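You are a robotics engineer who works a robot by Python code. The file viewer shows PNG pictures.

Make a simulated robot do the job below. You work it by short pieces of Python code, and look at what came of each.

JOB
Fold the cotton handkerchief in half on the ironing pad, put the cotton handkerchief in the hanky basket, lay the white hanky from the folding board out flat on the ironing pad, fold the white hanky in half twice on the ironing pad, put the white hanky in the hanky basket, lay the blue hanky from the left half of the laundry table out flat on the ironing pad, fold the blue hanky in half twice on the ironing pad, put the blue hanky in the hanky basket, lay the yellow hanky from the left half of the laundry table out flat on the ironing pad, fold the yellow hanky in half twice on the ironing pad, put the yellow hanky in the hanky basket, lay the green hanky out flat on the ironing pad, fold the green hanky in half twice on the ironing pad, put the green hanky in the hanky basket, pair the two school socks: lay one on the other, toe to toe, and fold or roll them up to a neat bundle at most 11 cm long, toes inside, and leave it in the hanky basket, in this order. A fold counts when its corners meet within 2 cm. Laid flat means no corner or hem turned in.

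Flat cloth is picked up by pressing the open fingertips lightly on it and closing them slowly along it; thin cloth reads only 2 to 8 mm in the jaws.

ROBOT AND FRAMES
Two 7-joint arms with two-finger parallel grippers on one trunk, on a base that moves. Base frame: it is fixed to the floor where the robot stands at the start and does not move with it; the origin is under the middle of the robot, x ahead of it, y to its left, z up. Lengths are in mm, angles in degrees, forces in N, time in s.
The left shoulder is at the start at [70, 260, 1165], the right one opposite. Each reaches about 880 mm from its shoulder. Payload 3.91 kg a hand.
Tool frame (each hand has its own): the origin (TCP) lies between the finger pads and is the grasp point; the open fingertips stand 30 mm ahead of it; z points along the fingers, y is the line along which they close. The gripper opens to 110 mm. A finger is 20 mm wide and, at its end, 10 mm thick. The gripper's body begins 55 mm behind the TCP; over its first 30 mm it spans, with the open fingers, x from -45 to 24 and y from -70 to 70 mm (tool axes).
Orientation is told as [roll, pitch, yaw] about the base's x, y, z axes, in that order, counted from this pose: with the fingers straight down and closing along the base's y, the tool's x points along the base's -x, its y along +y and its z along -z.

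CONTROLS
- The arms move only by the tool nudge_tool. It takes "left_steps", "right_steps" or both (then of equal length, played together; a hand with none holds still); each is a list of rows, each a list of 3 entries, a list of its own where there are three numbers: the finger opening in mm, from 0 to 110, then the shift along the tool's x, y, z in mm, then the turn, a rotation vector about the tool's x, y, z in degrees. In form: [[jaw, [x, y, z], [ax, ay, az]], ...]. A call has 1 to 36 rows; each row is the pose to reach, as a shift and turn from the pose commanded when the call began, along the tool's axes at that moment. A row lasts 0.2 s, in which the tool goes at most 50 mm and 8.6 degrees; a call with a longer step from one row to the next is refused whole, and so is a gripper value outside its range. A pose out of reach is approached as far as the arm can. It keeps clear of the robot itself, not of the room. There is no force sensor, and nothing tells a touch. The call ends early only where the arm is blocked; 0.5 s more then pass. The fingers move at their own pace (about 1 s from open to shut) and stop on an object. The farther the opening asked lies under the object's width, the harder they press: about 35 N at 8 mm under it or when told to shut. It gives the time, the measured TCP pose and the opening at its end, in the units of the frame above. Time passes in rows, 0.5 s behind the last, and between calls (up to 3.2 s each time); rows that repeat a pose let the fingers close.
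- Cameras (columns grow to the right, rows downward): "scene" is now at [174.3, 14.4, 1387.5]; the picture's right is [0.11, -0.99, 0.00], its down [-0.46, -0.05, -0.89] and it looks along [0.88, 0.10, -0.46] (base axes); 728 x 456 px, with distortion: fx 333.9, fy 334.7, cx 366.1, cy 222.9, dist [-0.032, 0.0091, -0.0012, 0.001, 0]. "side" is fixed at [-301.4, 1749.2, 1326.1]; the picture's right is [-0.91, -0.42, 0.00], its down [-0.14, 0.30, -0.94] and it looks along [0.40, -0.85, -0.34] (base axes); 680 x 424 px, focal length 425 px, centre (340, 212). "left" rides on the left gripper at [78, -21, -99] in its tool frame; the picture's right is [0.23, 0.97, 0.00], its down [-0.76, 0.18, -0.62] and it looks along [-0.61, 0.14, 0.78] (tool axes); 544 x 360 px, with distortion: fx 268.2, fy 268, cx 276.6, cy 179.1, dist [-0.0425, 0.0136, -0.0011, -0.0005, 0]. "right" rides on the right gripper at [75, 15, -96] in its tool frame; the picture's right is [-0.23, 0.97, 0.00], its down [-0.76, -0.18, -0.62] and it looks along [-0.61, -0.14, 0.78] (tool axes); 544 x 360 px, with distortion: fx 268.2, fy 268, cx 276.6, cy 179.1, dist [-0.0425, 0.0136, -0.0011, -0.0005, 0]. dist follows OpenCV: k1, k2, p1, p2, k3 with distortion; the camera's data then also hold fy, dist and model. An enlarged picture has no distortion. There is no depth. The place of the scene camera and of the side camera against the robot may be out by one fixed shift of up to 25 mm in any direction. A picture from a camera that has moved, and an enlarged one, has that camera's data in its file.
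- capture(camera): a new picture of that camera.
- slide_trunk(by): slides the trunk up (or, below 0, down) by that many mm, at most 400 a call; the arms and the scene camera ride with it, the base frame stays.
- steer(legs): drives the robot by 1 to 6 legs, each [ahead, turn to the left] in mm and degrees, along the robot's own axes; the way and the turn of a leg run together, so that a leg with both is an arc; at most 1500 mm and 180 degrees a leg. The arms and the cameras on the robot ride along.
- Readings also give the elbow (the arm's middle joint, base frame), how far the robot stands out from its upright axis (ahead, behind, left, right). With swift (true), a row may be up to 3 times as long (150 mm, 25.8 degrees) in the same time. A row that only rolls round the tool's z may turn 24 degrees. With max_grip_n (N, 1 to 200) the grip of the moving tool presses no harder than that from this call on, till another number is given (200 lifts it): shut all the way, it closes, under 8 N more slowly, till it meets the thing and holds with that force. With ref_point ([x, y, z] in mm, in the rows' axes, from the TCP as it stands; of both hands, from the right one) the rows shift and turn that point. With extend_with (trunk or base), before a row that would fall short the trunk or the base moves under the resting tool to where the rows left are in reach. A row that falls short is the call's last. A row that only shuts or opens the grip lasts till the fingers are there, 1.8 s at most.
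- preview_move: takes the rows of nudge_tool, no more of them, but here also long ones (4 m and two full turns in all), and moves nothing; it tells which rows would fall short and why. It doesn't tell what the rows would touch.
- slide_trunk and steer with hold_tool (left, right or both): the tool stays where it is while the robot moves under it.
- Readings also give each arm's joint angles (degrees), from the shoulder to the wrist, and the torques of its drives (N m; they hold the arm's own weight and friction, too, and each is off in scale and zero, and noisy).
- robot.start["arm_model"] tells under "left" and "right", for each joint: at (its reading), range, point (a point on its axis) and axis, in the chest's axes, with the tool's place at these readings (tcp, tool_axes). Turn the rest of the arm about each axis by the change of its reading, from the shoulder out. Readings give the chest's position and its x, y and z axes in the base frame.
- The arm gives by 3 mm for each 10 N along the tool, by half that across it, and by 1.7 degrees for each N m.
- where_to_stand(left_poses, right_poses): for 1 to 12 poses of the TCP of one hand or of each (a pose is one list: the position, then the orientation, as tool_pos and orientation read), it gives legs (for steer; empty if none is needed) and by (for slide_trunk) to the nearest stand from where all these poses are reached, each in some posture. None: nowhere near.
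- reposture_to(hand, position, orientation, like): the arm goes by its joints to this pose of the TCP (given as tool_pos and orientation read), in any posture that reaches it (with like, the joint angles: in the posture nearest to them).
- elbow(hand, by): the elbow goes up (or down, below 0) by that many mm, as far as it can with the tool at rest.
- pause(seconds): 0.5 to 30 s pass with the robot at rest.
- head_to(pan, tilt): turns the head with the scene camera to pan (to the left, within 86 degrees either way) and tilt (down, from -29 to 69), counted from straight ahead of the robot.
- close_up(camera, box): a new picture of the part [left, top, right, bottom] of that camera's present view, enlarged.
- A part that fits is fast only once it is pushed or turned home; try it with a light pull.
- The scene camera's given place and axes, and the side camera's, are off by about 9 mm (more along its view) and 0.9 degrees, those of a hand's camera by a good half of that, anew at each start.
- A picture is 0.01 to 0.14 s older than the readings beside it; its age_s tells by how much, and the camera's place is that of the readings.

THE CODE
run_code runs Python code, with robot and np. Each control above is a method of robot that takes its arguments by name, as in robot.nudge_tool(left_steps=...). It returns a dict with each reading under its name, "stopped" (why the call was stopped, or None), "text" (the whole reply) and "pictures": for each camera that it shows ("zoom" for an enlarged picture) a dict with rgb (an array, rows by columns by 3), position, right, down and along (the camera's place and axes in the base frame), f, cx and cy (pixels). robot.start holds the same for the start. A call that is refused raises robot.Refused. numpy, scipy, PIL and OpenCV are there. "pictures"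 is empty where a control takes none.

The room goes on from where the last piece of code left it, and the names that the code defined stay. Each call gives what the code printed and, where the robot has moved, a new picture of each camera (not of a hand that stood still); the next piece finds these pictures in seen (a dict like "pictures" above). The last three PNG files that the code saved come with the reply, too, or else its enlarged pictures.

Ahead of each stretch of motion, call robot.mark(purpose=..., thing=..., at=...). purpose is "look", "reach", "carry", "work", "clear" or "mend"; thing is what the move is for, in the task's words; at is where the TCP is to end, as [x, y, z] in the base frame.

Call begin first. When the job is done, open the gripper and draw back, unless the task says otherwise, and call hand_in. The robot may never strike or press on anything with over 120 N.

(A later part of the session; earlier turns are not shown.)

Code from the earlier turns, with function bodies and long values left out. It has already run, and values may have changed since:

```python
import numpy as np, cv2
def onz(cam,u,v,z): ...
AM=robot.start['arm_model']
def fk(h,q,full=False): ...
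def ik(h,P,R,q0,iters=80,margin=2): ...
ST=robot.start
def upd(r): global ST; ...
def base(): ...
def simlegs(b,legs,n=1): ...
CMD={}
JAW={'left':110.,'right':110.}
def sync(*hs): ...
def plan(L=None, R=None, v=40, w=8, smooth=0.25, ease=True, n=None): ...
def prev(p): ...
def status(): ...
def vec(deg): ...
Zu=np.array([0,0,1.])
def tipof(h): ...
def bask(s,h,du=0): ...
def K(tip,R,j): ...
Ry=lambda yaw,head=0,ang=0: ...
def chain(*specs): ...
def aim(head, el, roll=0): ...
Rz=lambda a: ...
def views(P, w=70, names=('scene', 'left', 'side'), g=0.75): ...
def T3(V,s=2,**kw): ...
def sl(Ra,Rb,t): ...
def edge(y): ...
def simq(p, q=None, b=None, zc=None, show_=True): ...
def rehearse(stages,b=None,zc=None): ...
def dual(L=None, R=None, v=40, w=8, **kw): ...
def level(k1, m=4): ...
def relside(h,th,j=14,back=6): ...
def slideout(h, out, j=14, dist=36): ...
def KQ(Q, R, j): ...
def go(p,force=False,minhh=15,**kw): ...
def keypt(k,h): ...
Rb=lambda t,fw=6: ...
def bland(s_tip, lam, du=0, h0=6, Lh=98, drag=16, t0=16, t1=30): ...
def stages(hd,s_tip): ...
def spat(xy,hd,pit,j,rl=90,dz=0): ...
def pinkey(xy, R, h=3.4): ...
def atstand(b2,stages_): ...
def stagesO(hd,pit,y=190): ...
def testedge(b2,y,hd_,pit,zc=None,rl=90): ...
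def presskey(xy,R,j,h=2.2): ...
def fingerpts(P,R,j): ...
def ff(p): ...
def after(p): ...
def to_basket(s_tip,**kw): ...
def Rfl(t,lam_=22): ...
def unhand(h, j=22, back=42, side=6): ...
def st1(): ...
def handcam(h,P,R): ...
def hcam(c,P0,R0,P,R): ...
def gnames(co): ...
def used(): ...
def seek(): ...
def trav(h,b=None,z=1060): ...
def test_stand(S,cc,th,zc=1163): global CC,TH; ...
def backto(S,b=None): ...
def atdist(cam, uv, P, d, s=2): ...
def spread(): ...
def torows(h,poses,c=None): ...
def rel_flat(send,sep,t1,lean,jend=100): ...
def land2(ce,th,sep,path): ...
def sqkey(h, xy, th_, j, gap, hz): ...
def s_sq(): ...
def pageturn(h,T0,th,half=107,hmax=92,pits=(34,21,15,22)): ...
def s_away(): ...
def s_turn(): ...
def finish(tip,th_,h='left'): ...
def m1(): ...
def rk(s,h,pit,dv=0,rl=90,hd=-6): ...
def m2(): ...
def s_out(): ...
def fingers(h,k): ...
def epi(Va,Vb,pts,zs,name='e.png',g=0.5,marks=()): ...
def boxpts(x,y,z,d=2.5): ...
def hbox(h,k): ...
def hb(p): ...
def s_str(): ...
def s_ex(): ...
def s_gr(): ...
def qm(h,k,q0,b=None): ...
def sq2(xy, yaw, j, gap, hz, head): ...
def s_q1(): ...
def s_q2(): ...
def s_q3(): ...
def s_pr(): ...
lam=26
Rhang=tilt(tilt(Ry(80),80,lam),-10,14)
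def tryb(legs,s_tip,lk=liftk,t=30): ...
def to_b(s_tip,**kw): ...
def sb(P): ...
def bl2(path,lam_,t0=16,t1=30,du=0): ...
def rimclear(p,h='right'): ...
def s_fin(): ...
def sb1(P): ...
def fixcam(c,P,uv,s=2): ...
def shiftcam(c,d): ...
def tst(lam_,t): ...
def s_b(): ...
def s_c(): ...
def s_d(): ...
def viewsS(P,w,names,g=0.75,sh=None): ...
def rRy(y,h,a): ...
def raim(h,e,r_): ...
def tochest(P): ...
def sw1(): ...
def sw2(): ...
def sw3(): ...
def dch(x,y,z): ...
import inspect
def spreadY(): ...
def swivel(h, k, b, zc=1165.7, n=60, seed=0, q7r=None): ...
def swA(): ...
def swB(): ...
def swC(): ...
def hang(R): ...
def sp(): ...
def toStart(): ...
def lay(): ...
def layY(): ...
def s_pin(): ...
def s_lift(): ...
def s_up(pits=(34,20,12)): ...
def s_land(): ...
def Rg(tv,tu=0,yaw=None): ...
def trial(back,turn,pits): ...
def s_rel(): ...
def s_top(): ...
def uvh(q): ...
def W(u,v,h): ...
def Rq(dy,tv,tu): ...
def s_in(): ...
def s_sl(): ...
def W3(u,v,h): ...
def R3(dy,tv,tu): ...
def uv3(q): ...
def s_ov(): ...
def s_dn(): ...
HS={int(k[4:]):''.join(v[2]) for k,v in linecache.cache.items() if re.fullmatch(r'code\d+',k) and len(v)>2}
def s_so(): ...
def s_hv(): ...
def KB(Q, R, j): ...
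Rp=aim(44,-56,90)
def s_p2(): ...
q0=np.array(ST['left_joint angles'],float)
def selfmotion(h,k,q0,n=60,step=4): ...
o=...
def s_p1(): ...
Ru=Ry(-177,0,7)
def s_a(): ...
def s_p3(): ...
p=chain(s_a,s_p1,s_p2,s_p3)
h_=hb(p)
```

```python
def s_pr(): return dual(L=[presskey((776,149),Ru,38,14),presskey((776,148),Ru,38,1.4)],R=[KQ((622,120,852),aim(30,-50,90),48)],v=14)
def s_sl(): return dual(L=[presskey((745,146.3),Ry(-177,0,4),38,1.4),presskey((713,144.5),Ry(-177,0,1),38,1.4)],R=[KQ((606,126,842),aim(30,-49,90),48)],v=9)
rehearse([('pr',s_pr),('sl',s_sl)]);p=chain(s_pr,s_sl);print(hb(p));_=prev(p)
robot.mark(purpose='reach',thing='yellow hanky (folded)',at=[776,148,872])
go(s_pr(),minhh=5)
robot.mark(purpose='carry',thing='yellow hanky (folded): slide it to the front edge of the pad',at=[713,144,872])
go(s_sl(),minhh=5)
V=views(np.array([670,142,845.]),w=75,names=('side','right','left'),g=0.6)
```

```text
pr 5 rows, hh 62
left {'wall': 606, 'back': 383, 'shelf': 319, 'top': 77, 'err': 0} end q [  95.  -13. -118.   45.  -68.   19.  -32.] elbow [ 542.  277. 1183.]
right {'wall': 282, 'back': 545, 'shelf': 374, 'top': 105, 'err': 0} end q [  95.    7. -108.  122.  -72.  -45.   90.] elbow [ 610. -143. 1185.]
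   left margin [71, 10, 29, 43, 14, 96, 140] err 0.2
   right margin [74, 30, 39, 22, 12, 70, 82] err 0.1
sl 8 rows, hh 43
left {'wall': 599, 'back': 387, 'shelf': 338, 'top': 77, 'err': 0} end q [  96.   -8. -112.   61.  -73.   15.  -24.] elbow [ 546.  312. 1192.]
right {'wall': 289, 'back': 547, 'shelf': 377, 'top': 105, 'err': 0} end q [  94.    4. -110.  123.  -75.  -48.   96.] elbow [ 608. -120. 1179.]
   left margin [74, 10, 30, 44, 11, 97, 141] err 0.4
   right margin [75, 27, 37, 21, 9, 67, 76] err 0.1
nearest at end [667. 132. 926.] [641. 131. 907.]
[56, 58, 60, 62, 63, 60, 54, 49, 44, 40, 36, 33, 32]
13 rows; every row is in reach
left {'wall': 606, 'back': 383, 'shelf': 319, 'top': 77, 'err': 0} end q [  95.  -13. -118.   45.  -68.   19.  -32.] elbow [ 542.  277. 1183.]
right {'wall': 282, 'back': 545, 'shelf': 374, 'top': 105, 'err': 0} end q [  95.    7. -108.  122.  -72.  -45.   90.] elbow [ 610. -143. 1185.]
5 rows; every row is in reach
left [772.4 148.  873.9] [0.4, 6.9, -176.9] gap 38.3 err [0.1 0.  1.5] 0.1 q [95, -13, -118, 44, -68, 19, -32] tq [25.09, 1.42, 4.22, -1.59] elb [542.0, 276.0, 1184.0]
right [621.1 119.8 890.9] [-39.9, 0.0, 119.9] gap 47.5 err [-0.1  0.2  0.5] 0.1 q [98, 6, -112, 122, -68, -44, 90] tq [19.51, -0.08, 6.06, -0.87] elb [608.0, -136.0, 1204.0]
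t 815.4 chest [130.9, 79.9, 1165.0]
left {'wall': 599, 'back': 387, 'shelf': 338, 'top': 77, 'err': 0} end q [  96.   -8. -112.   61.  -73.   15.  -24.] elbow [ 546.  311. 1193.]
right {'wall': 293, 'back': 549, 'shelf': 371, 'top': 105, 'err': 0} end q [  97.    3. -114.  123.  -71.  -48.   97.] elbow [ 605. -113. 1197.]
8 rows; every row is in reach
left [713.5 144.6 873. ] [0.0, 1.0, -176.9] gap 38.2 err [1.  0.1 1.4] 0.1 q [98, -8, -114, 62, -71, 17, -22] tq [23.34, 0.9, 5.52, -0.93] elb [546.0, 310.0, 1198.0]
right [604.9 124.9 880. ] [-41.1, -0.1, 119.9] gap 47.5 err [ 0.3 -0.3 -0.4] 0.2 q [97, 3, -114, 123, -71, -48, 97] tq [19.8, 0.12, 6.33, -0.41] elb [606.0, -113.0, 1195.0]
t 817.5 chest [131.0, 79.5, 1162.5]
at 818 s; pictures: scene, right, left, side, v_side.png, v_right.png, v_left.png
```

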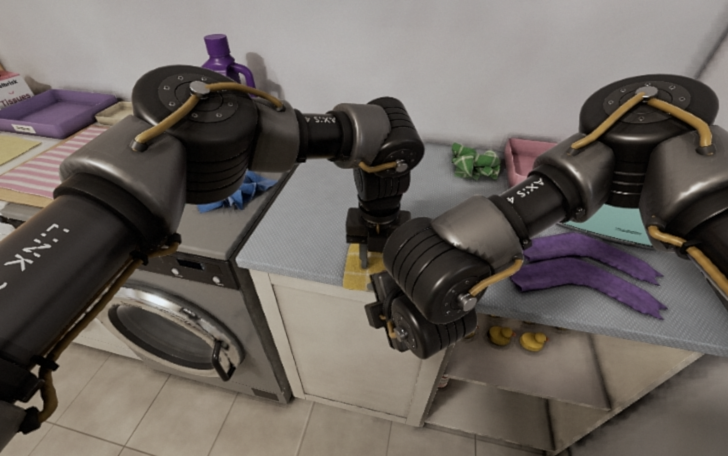

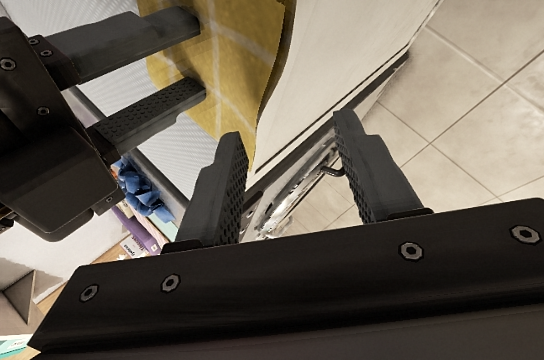

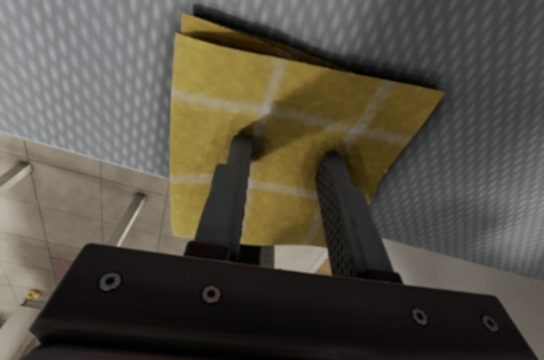

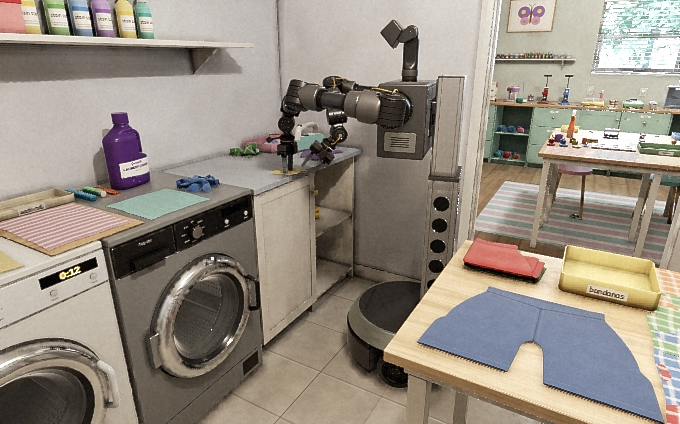

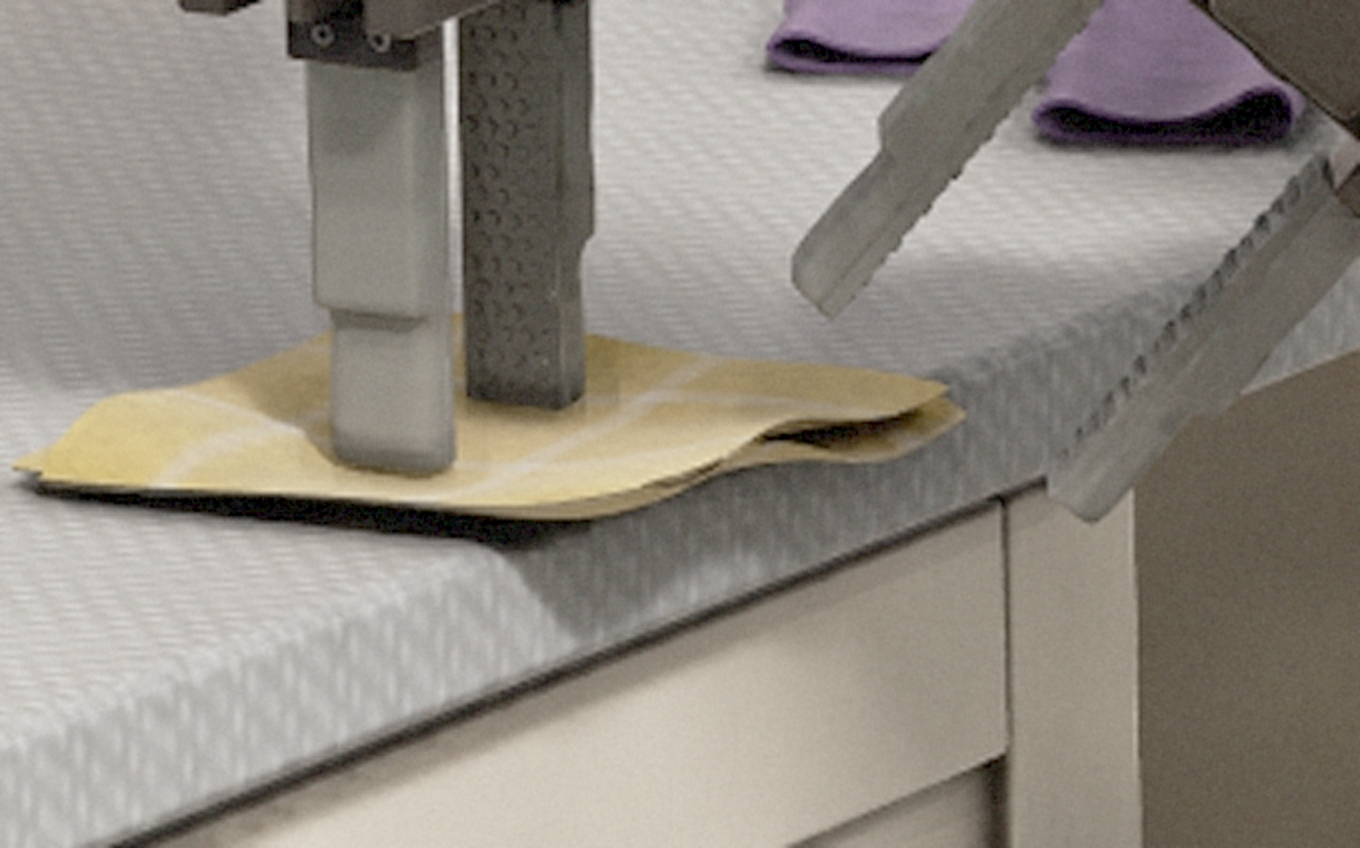

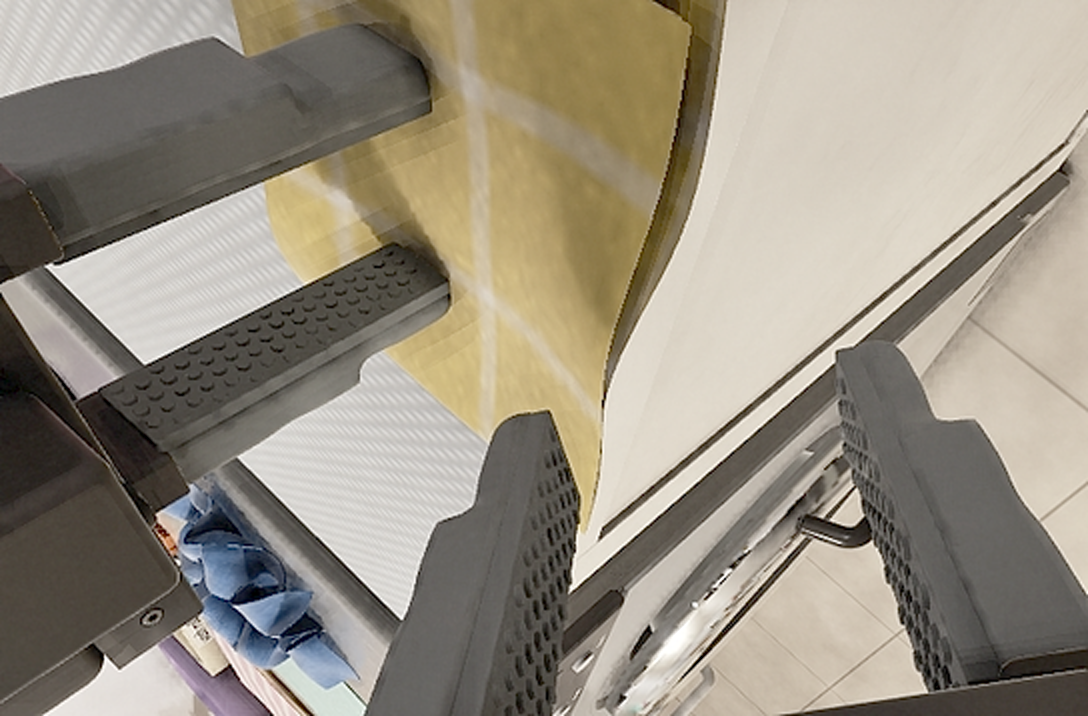

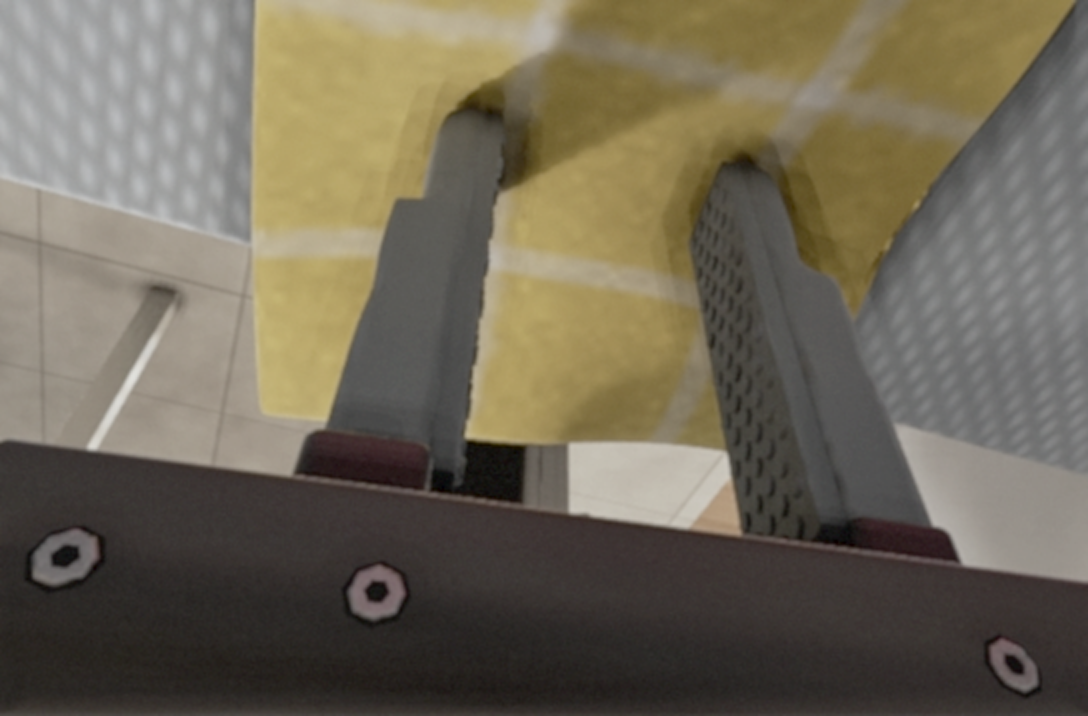

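```python
for nm,kw in[('s25',dict(right=(648,205),left=(660,438))),('s75',dict(right=(598,420),left=(478,438))),('fold end',dict(right=(585,532),left=(262,413))),('top corner',dict(right=(690,27),side=(948,387))),('low corner',dict(side=(965,413),right=(727,-15)))]:
    q,e=T3(V,**kw);print(nm,q,e)
print('pad edge',[onz(V['left'],u_/2,v_/2,838).round(1) for u_,v_ in((5,180),(245,242),(900,424),(1080,470))],edge(143))
```

```text
s25 [650.2 110.3 845.2] [1.1, 1.1]
s75 [647.1 153.  853.4] [2.2, 2.2]
fold end [645.4 197.  853.1] [0.2, 0.2]
top corner [649.7  84.2 843.8] [0.4, 0.4]
low corner [648.8  79.9 838.1] [0.4, 0.4]
pad edge [array([680.4, 250.3, 838. ]), array([677.6, 206.5, 838. ]), array([663.7,  51.5, 838. ]), array([660.2,  -2.7, 838. ])] 676.298
at 818 s; pictures: none, as the robot has not moved
```

```python
hd=29;Rk=aim(hd,-41,90)
ks=[KQ((638,135,830),Rk,44),KQ((659,145,831),Rk,38),KQ((661,146,838),Rk,32),KQ((662.5,147,846),Rk,26),KQ((667,149,851),Rk,20)]
kl=[presskey((713.5,144.5),Ry(-177,180,a),38,1.5) for a in(6,10,11,11,11)]
p=plan(L=kl,R=ks,v=13,w=6,smooth=0.15)
print(hb(p),ff(p));simq(p)
assert min(hb(p))>6
robot.mark(purpose='reach',thing='yellow hanky (folded): grip its overhanging edge',at=[float(x) for x in p['right'][-1][0].round(0)])
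go(p,minhh=-10)
V=views(np.array([665,150,855.]),w=50,names=('side','right'),g=0.6)
```

```text
nearest at end [705. 163. 871.] [687. 154. 874.]
[32, 32, 35, 24, 17, 21, 20] [52, 45, 38, 27, 19, 24, 23]
   left margin [73, 1, 12, 31, 9, 66, 133] err 0.4
   right margin [74, 26, 31, 22, 13, 57, 76] err 0.2
nearest at end [705. 163. 871.] [687. 154. 874.]
left {'wall': 580, 'back': 405, 'shelf': 340, 'top': 78, 'err': 0} end q [  95.  -22. -135.   33.  -75.   49.  -39.] elbow [ 530.  227. 1171.]
right {'wall': 293, 'back': 548, 'shelf': 377, 'top': 65, 'err': 0} end q [  94.    6. -114.  115.  -61.  -55.   82.] elbow [ 609. -134. 1175.]
7 rows; every row is in reach
left [719.6 144.1 874.2] [-0.6, -10.7, -176.8] gap 38.2 err [ 0.4 -0.4  1.3] 0.3 q [97, -21, -135, 37, -70, 49, -34] tq [24.38, 1.3, 3.74, -2.74] elb [532.0, 236.0, 1183.0]
right [653.5 141.4 878.9] [-48.7, 0.1, 118.9] gap 20.4 err [0.6 0.2 0.7] 0.3 q [93, 6, -114, 115, -61, -55, 82] tq [19.95, -0.93, 6.38, -0.21] elb [610.0, -135.0, 1174.0]
t 819.7 chest [130.9, 79.9, 1164.3]
at 820 s; pictures: scene, right, left, side, v_side.png, v_right.png
```

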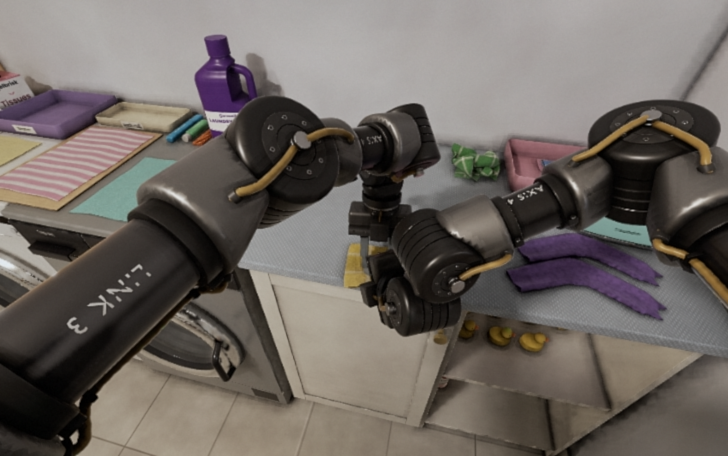

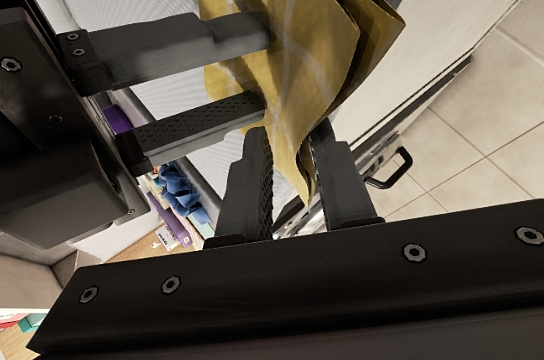

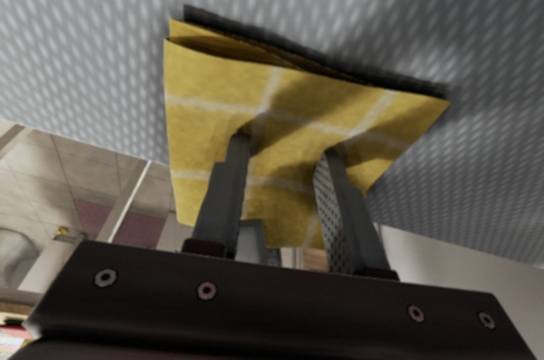

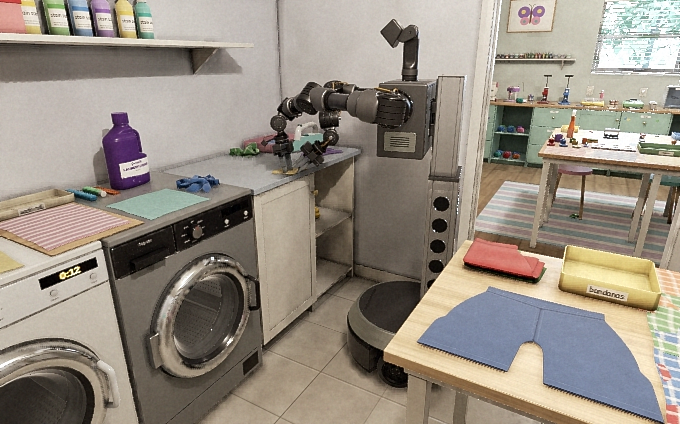

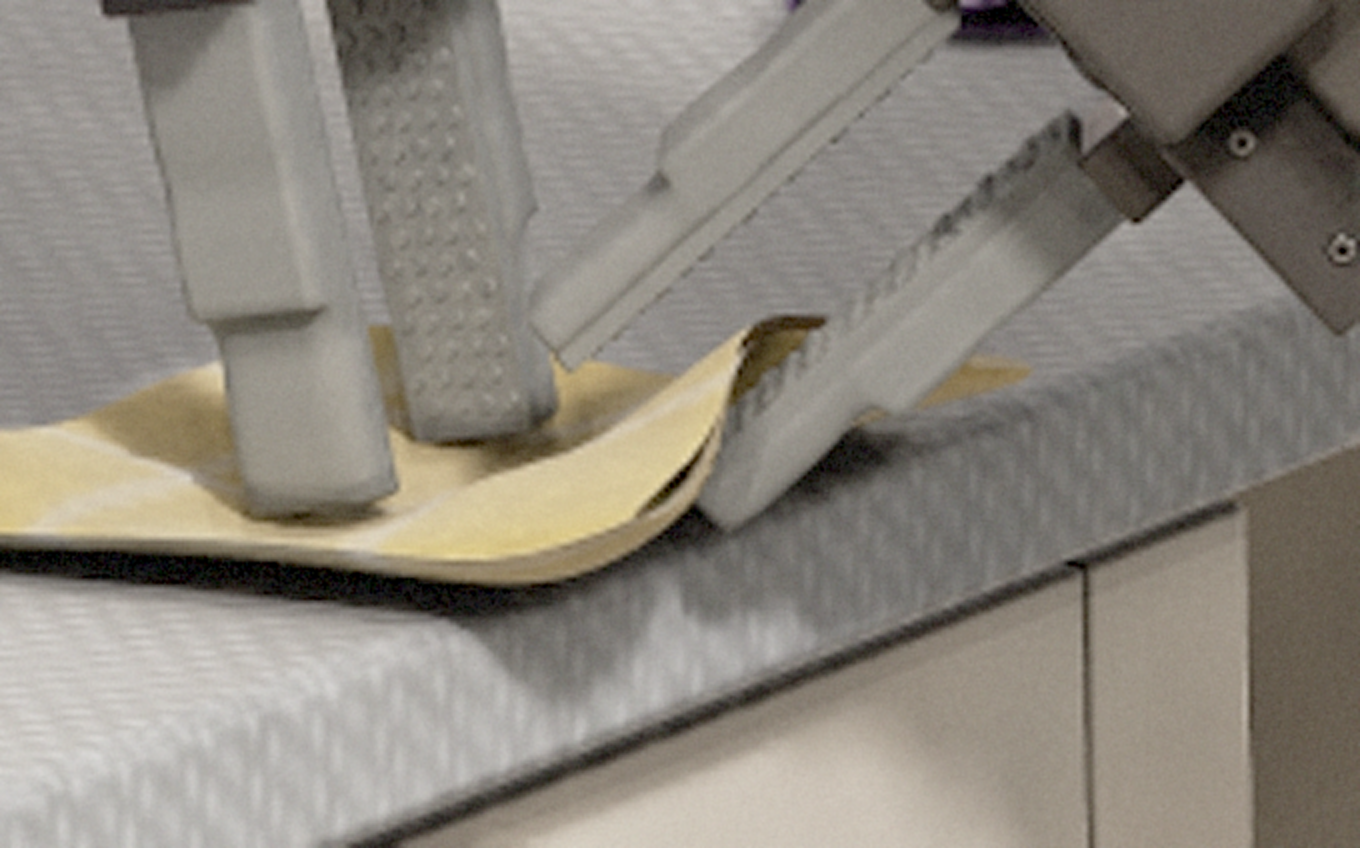

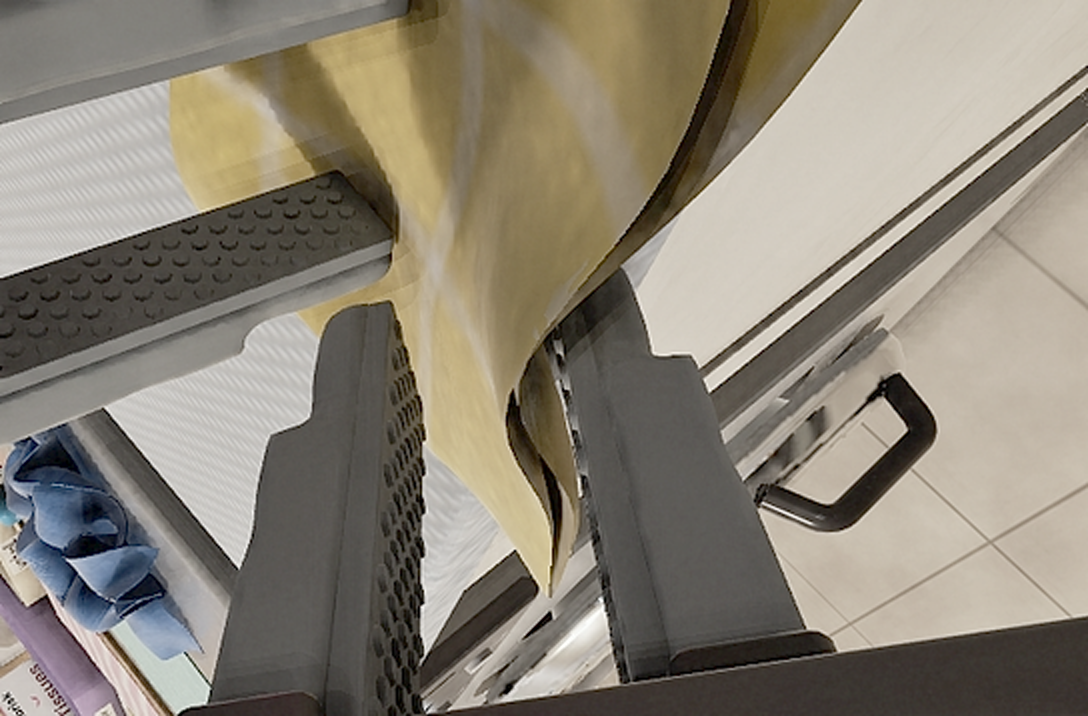

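```python
P_,R_=CMD['right'];bk=-vec(hd);f=R_[:,2]
rows=[(P_+bk*3-Zu*1+f*2.5,R_,9),(P_+bk*6-Zu*3+f*3,R_,0)]
tl=tipof('left');kt=trav('left');Rl=CMD['left'][1]
p=chain(lambda:{'right':rows},lambda:plan(L=[K(tl+np.array([10,10,30]),Rl,38),K((715,255,960),sl(Rl,kt[1],0.45),38),kt],v=45))
print(hb(p));simq(p)
robot.mark(purpose='reach',thing='yellow hanky (folded): close on its edge',at=[float(x) for x in rows[-1][0].round(0)])
go(p,minhh=-10)
V=views(np.array([700,150,850.]),w=75,names=('side','right'),g=0.6)
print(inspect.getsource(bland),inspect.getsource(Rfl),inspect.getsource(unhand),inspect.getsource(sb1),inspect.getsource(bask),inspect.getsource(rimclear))
for k in range(412,428):
    if k in HS: print('-----',k);print(HS[k][:900])
```

```text
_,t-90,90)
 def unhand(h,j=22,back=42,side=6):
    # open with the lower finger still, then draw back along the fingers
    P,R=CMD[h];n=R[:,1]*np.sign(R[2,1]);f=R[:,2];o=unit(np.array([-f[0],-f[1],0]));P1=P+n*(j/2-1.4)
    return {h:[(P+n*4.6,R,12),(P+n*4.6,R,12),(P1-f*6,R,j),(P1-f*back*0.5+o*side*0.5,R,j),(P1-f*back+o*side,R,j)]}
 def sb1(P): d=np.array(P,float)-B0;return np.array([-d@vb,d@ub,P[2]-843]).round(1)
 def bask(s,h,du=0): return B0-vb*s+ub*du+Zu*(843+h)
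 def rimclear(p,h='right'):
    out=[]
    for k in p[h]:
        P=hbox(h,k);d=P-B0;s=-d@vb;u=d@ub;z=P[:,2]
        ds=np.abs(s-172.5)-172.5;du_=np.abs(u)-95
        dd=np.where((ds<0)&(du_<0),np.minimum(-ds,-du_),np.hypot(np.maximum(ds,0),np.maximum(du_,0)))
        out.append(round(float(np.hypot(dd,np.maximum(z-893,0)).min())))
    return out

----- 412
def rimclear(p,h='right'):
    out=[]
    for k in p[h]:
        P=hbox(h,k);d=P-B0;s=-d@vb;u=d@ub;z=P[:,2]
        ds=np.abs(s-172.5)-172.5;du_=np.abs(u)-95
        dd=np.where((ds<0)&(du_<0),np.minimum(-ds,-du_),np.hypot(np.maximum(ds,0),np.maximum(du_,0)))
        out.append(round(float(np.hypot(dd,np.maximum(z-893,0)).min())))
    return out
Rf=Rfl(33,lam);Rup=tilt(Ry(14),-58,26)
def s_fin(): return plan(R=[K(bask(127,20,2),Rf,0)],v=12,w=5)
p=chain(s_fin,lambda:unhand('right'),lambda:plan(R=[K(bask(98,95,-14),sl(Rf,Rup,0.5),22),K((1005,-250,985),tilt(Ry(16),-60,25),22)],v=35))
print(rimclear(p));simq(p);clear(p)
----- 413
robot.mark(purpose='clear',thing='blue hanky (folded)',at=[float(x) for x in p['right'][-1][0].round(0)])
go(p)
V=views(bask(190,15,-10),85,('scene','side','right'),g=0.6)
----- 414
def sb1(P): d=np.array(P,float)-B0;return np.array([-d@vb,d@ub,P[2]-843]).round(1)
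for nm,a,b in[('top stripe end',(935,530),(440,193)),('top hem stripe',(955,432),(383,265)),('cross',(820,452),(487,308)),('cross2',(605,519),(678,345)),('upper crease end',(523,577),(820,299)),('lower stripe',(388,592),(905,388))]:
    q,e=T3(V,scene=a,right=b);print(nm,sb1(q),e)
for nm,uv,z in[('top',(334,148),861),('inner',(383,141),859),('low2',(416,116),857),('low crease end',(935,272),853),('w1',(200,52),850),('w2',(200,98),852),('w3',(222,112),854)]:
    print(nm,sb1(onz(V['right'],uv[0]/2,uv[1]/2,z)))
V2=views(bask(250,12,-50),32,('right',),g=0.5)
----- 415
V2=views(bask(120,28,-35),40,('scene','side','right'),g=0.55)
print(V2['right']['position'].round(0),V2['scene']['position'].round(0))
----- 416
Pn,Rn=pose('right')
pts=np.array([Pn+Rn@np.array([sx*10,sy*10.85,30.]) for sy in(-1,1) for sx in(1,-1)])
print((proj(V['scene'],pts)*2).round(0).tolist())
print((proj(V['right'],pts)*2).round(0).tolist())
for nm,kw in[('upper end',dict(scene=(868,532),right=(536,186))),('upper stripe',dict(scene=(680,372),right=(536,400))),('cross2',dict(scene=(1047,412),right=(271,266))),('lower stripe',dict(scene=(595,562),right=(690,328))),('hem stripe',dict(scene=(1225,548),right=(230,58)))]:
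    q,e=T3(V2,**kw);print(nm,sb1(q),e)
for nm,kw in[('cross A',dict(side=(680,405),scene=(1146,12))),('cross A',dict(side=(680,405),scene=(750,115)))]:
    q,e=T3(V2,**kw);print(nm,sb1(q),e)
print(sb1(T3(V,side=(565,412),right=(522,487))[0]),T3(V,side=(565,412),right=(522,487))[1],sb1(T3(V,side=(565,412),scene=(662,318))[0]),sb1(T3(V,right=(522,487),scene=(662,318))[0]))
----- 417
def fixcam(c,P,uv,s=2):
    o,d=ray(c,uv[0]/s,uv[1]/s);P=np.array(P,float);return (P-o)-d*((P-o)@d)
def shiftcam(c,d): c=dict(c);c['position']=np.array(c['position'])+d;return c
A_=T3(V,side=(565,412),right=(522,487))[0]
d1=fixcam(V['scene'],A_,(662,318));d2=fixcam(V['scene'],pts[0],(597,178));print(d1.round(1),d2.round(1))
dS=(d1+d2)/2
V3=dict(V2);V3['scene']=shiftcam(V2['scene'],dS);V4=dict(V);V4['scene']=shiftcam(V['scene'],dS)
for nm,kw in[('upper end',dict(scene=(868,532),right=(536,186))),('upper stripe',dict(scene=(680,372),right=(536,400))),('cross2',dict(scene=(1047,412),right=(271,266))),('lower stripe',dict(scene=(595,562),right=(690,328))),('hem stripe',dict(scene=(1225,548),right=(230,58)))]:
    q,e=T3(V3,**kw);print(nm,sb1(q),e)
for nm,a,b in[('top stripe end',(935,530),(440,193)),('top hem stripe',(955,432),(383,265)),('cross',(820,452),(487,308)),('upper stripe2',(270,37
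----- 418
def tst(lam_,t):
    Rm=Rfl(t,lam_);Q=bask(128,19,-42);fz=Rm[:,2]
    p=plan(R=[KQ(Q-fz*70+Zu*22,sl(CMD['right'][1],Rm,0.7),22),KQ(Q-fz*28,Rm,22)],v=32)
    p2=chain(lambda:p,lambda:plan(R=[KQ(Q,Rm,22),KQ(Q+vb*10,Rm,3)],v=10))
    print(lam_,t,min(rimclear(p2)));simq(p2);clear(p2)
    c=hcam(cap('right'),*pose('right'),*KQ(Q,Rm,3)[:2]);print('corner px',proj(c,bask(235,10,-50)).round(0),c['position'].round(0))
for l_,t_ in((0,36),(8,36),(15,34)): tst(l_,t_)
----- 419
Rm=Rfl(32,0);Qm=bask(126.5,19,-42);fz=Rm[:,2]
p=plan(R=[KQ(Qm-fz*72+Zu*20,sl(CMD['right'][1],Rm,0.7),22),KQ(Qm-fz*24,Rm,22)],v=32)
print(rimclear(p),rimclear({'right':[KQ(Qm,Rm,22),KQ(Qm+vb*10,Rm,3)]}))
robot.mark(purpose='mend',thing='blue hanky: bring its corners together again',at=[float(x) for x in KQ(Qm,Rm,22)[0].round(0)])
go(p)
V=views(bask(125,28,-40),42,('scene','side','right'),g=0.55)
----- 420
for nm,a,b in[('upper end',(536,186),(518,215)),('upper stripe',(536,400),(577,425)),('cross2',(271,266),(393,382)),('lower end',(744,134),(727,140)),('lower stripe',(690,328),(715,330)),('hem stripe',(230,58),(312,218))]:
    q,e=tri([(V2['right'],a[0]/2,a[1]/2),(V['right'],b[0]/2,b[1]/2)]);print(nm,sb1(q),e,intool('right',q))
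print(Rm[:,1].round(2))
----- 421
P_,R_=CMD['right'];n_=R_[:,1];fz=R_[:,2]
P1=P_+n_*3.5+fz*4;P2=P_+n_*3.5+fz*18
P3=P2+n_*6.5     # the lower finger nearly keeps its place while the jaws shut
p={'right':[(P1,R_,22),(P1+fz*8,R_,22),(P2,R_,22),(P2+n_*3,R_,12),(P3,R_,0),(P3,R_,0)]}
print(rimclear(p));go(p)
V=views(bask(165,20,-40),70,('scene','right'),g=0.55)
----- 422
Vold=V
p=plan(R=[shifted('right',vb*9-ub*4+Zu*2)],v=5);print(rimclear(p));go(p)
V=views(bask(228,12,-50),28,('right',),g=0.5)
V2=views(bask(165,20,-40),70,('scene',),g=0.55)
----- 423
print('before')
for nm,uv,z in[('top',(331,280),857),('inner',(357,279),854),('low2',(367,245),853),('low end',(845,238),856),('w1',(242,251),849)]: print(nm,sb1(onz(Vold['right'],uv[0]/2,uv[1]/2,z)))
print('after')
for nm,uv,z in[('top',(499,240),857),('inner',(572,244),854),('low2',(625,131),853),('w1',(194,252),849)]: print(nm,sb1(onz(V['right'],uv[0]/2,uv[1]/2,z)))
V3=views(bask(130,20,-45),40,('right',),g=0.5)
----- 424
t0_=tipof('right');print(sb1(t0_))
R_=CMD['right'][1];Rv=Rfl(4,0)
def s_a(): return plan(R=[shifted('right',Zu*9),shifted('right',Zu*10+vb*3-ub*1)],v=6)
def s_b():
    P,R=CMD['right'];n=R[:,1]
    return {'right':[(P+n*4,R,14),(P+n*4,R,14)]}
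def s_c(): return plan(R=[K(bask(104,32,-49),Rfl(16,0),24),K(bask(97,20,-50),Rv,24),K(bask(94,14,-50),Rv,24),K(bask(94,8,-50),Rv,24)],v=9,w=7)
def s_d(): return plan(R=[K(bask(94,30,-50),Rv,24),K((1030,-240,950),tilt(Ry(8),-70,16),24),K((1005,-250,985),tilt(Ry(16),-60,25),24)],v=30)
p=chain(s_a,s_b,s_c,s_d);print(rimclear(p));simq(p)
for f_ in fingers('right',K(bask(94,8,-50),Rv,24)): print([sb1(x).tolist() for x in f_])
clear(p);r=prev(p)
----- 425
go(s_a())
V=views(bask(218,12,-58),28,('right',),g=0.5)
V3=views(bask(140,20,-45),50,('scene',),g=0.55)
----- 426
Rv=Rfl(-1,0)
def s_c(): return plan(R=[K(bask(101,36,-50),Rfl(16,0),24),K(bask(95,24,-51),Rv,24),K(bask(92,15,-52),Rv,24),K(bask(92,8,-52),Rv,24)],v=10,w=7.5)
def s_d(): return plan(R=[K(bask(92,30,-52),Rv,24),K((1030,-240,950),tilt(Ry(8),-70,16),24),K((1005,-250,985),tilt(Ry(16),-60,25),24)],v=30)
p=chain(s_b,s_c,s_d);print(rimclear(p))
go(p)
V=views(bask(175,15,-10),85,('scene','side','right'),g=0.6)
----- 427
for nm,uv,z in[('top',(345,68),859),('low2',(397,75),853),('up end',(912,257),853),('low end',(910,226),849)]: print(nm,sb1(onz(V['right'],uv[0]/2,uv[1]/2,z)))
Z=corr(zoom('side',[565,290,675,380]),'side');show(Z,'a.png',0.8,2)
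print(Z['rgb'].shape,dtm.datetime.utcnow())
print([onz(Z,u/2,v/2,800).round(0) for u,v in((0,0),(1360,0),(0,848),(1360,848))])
at 825 s; pictures: scene, right, left, side, v_side.png, v_right.png
```

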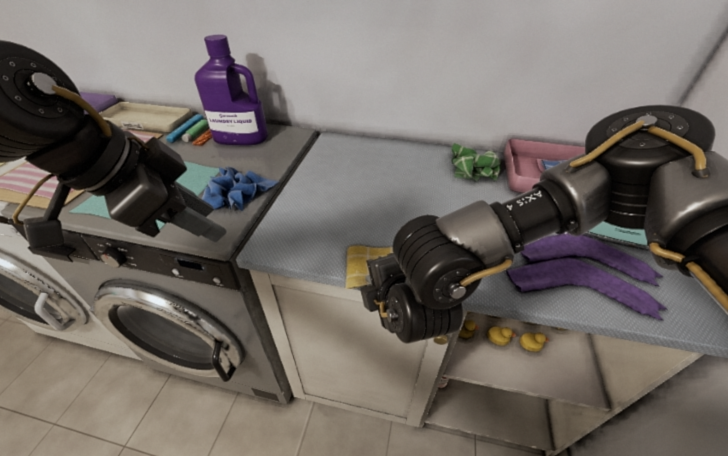

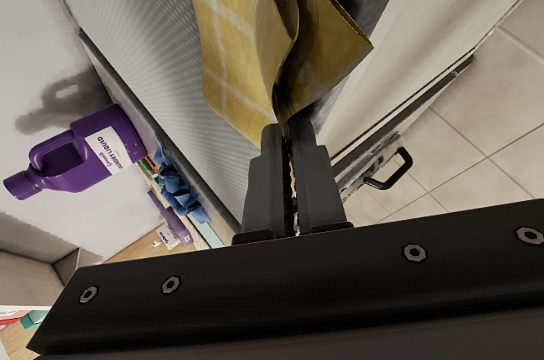

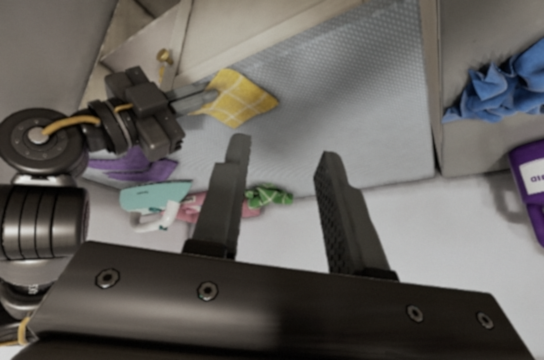

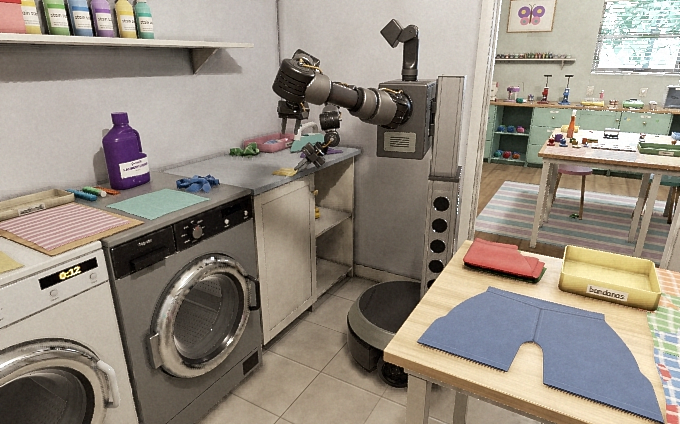

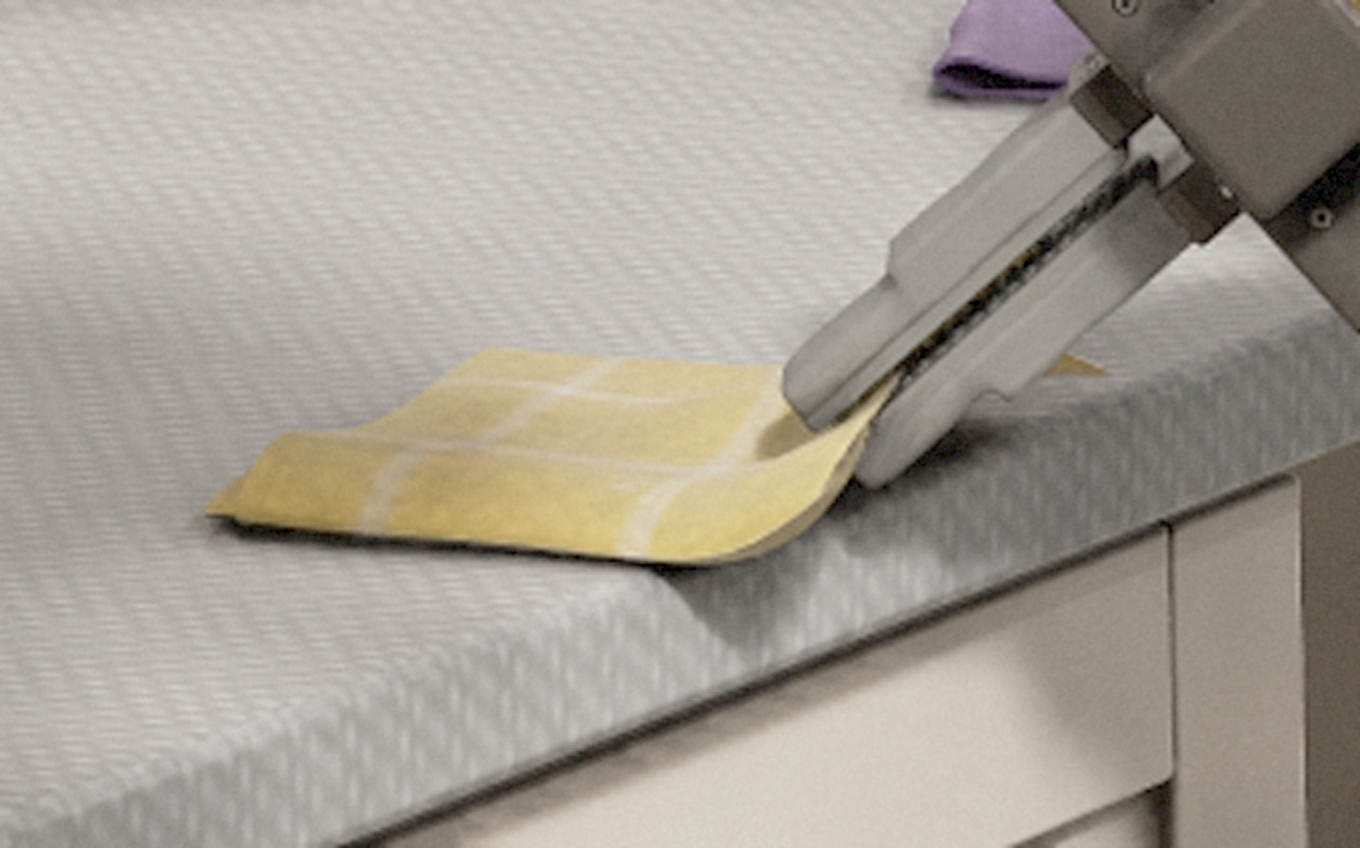

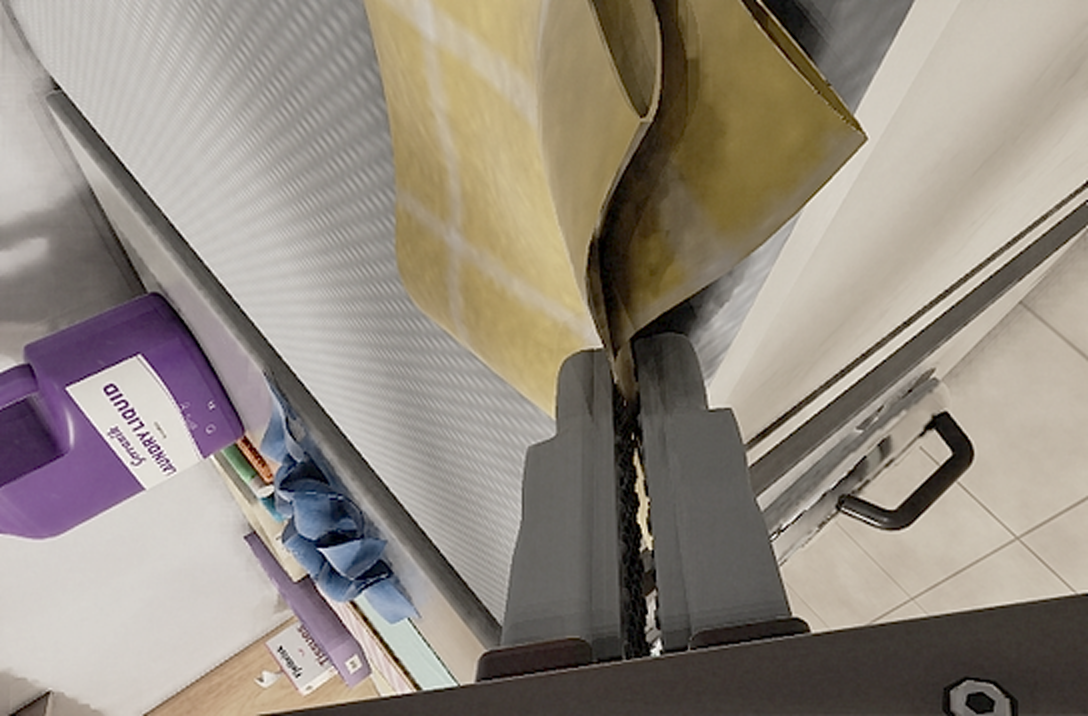

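```python
print(ST['right_finger_gap']);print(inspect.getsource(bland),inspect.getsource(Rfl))
liftk=[K((678,150,887),aim(hd,-50,90),0),K((715,140,955),sl(aim(hd,-50,90),Rhang,0.7),0),K((755,95,1020),Rhang,0)]
for legs in([[214,15]],[[225,15]],[[235,12]]):
    sv2=dict(CMD),dict(JAW),{h:ST[h+'_joint angles'] for h in CMD}
    try:
        p=plan(R=liftk,v=35);q=simq(p,show_=False);after(p);ST['right_joint angles']=q['right']
        b2=simlegs(base(),legs)[-1];print('====',b2.round(0))
        lb=bl2([(325,140,0),(308,122,0.05),(288,112,0.15),(258,96,0.3),(228,70,0.45),(205,48,0.65),(196,38,0.8)],lam,du=2)
        R0_=Rhang;k0=lb[0];t1=k0[0]+30*k0[1][:,2]
        def carry(): R0_=CMD['right'][1];return plan(R=[K((1060,-120,1040),sl(R0_,k0[1],0.5),0),K(t1+np.array([-8,95,40]),sl(R0_,k0[1],0.88),0),k0],v=42)
        atstand(b2,[('carry',carry),('land',lambda:plan(R=lb[1:]+[K(bask(189,30,2),Rfl(33,lam),0)],v=22))])
    finally:
        CMD.update(sv2[0]);JAW.update(sv2[1])
        for h in CMD: ST[h+'_joint angles']=sv2[2][h]
print(bask(325,0),bask(345,0))
```

```text
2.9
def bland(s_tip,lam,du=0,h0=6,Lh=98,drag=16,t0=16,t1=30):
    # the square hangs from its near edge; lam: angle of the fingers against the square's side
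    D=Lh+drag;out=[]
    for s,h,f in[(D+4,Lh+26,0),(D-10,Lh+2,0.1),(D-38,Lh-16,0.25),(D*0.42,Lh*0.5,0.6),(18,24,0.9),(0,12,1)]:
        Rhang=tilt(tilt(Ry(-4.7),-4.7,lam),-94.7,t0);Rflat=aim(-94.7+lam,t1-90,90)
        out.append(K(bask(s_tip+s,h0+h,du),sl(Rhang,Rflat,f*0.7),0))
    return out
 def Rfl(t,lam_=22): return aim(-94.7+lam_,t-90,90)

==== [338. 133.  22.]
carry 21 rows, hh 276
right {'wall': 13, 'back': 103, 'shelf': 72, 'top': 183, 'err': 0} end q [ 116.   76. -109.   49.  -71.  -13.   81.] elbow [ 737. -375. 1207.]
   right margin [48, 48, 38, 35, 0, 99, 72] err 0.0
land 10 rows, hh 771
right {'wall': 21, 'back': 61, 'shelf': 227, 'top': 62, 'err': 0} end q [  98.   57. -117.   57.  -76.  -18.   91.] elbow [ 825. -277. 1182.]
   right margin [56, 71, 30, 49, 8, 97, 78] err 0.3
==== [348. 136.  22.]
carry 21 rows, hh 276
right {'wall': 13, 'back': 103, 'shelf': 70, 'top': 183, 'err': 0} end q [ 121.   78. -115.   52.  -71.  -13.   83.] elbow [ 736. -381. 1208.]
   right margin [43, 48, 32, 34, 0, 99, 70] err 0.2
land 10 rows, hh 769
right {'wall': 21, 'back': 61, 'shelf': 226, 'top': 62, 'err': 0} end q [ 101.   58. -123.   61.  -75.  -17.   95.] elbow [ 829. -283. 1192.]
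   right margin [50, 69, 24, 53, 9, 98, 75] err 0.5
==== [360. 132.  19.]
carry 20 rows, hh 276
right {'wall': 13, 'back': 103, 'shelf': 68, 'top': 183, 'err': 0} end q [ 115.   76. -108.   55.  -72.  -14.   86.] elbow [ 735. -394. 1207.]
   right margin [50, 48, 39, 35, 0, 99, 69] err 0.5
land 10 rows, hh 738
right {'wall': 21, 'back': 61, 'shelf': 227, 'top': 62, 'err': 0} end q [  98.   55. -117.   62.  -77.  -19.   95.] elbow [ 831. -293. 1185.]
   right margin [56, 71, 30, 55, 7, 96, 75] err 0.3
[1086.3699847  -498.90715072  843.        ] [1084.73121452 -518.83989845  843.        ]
at 825 s; pictures: none, as the robot has not moved
```

```python
legs=[[222,14]]
robot.mark(purpose='carry',thing='yellow hanky (folded)',at=[float(x) for x in K(bask(189,30,2),Rfl(33,lam),0)[0].round(0)])
go(plan(R=liftk,v=35))
upd(robot.steer(legs=legs));sync();print(base())
upd(robot.head_to(pan=-48,tilt=36))
V=views(bask(200,10),130,('scene','side'))
Vh=views(tipof('right')-Zu*55,90,('left',))
```

```text
right {'wall': 209, 'back': 442, 'shelf': 308, 'top': 78, 'err': 0} end q [107.  22. -94.  94. -65.   2.  89.] elbow [ 590. -243. 1265.]
9 rows; every row is in reach
left [ 560.8  359.1 1086. ] [5.7, -29.6, -49.7] gap 38.2 err [0.8 0.2 0. ] 0.1 q [114, 53, -85, 134, -73, 8, 122] tq [16.86, -4.44, 6.77, -2.63] elb [363.0, 655.0, 1271.0]
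right [ 747.2   82.8 1045.8] [-15.4, -25.1, 86.8] gap 2.8 err [ 0.9 -0.4 -0.4] 0.2 q [107, 22, -95, 94, -64, 3, 89] tq [23.32, -1.04, 7.57, -2.51] elb [590.0, -243.0, 1268.0]
t 826.8 chest [131.4, 79.9, 1163.6]
[348.6        132.4         20.58622348]
at 831 s; pictures: scene, right, left, side, v_scene.png, v_side.png, v_left.png
```

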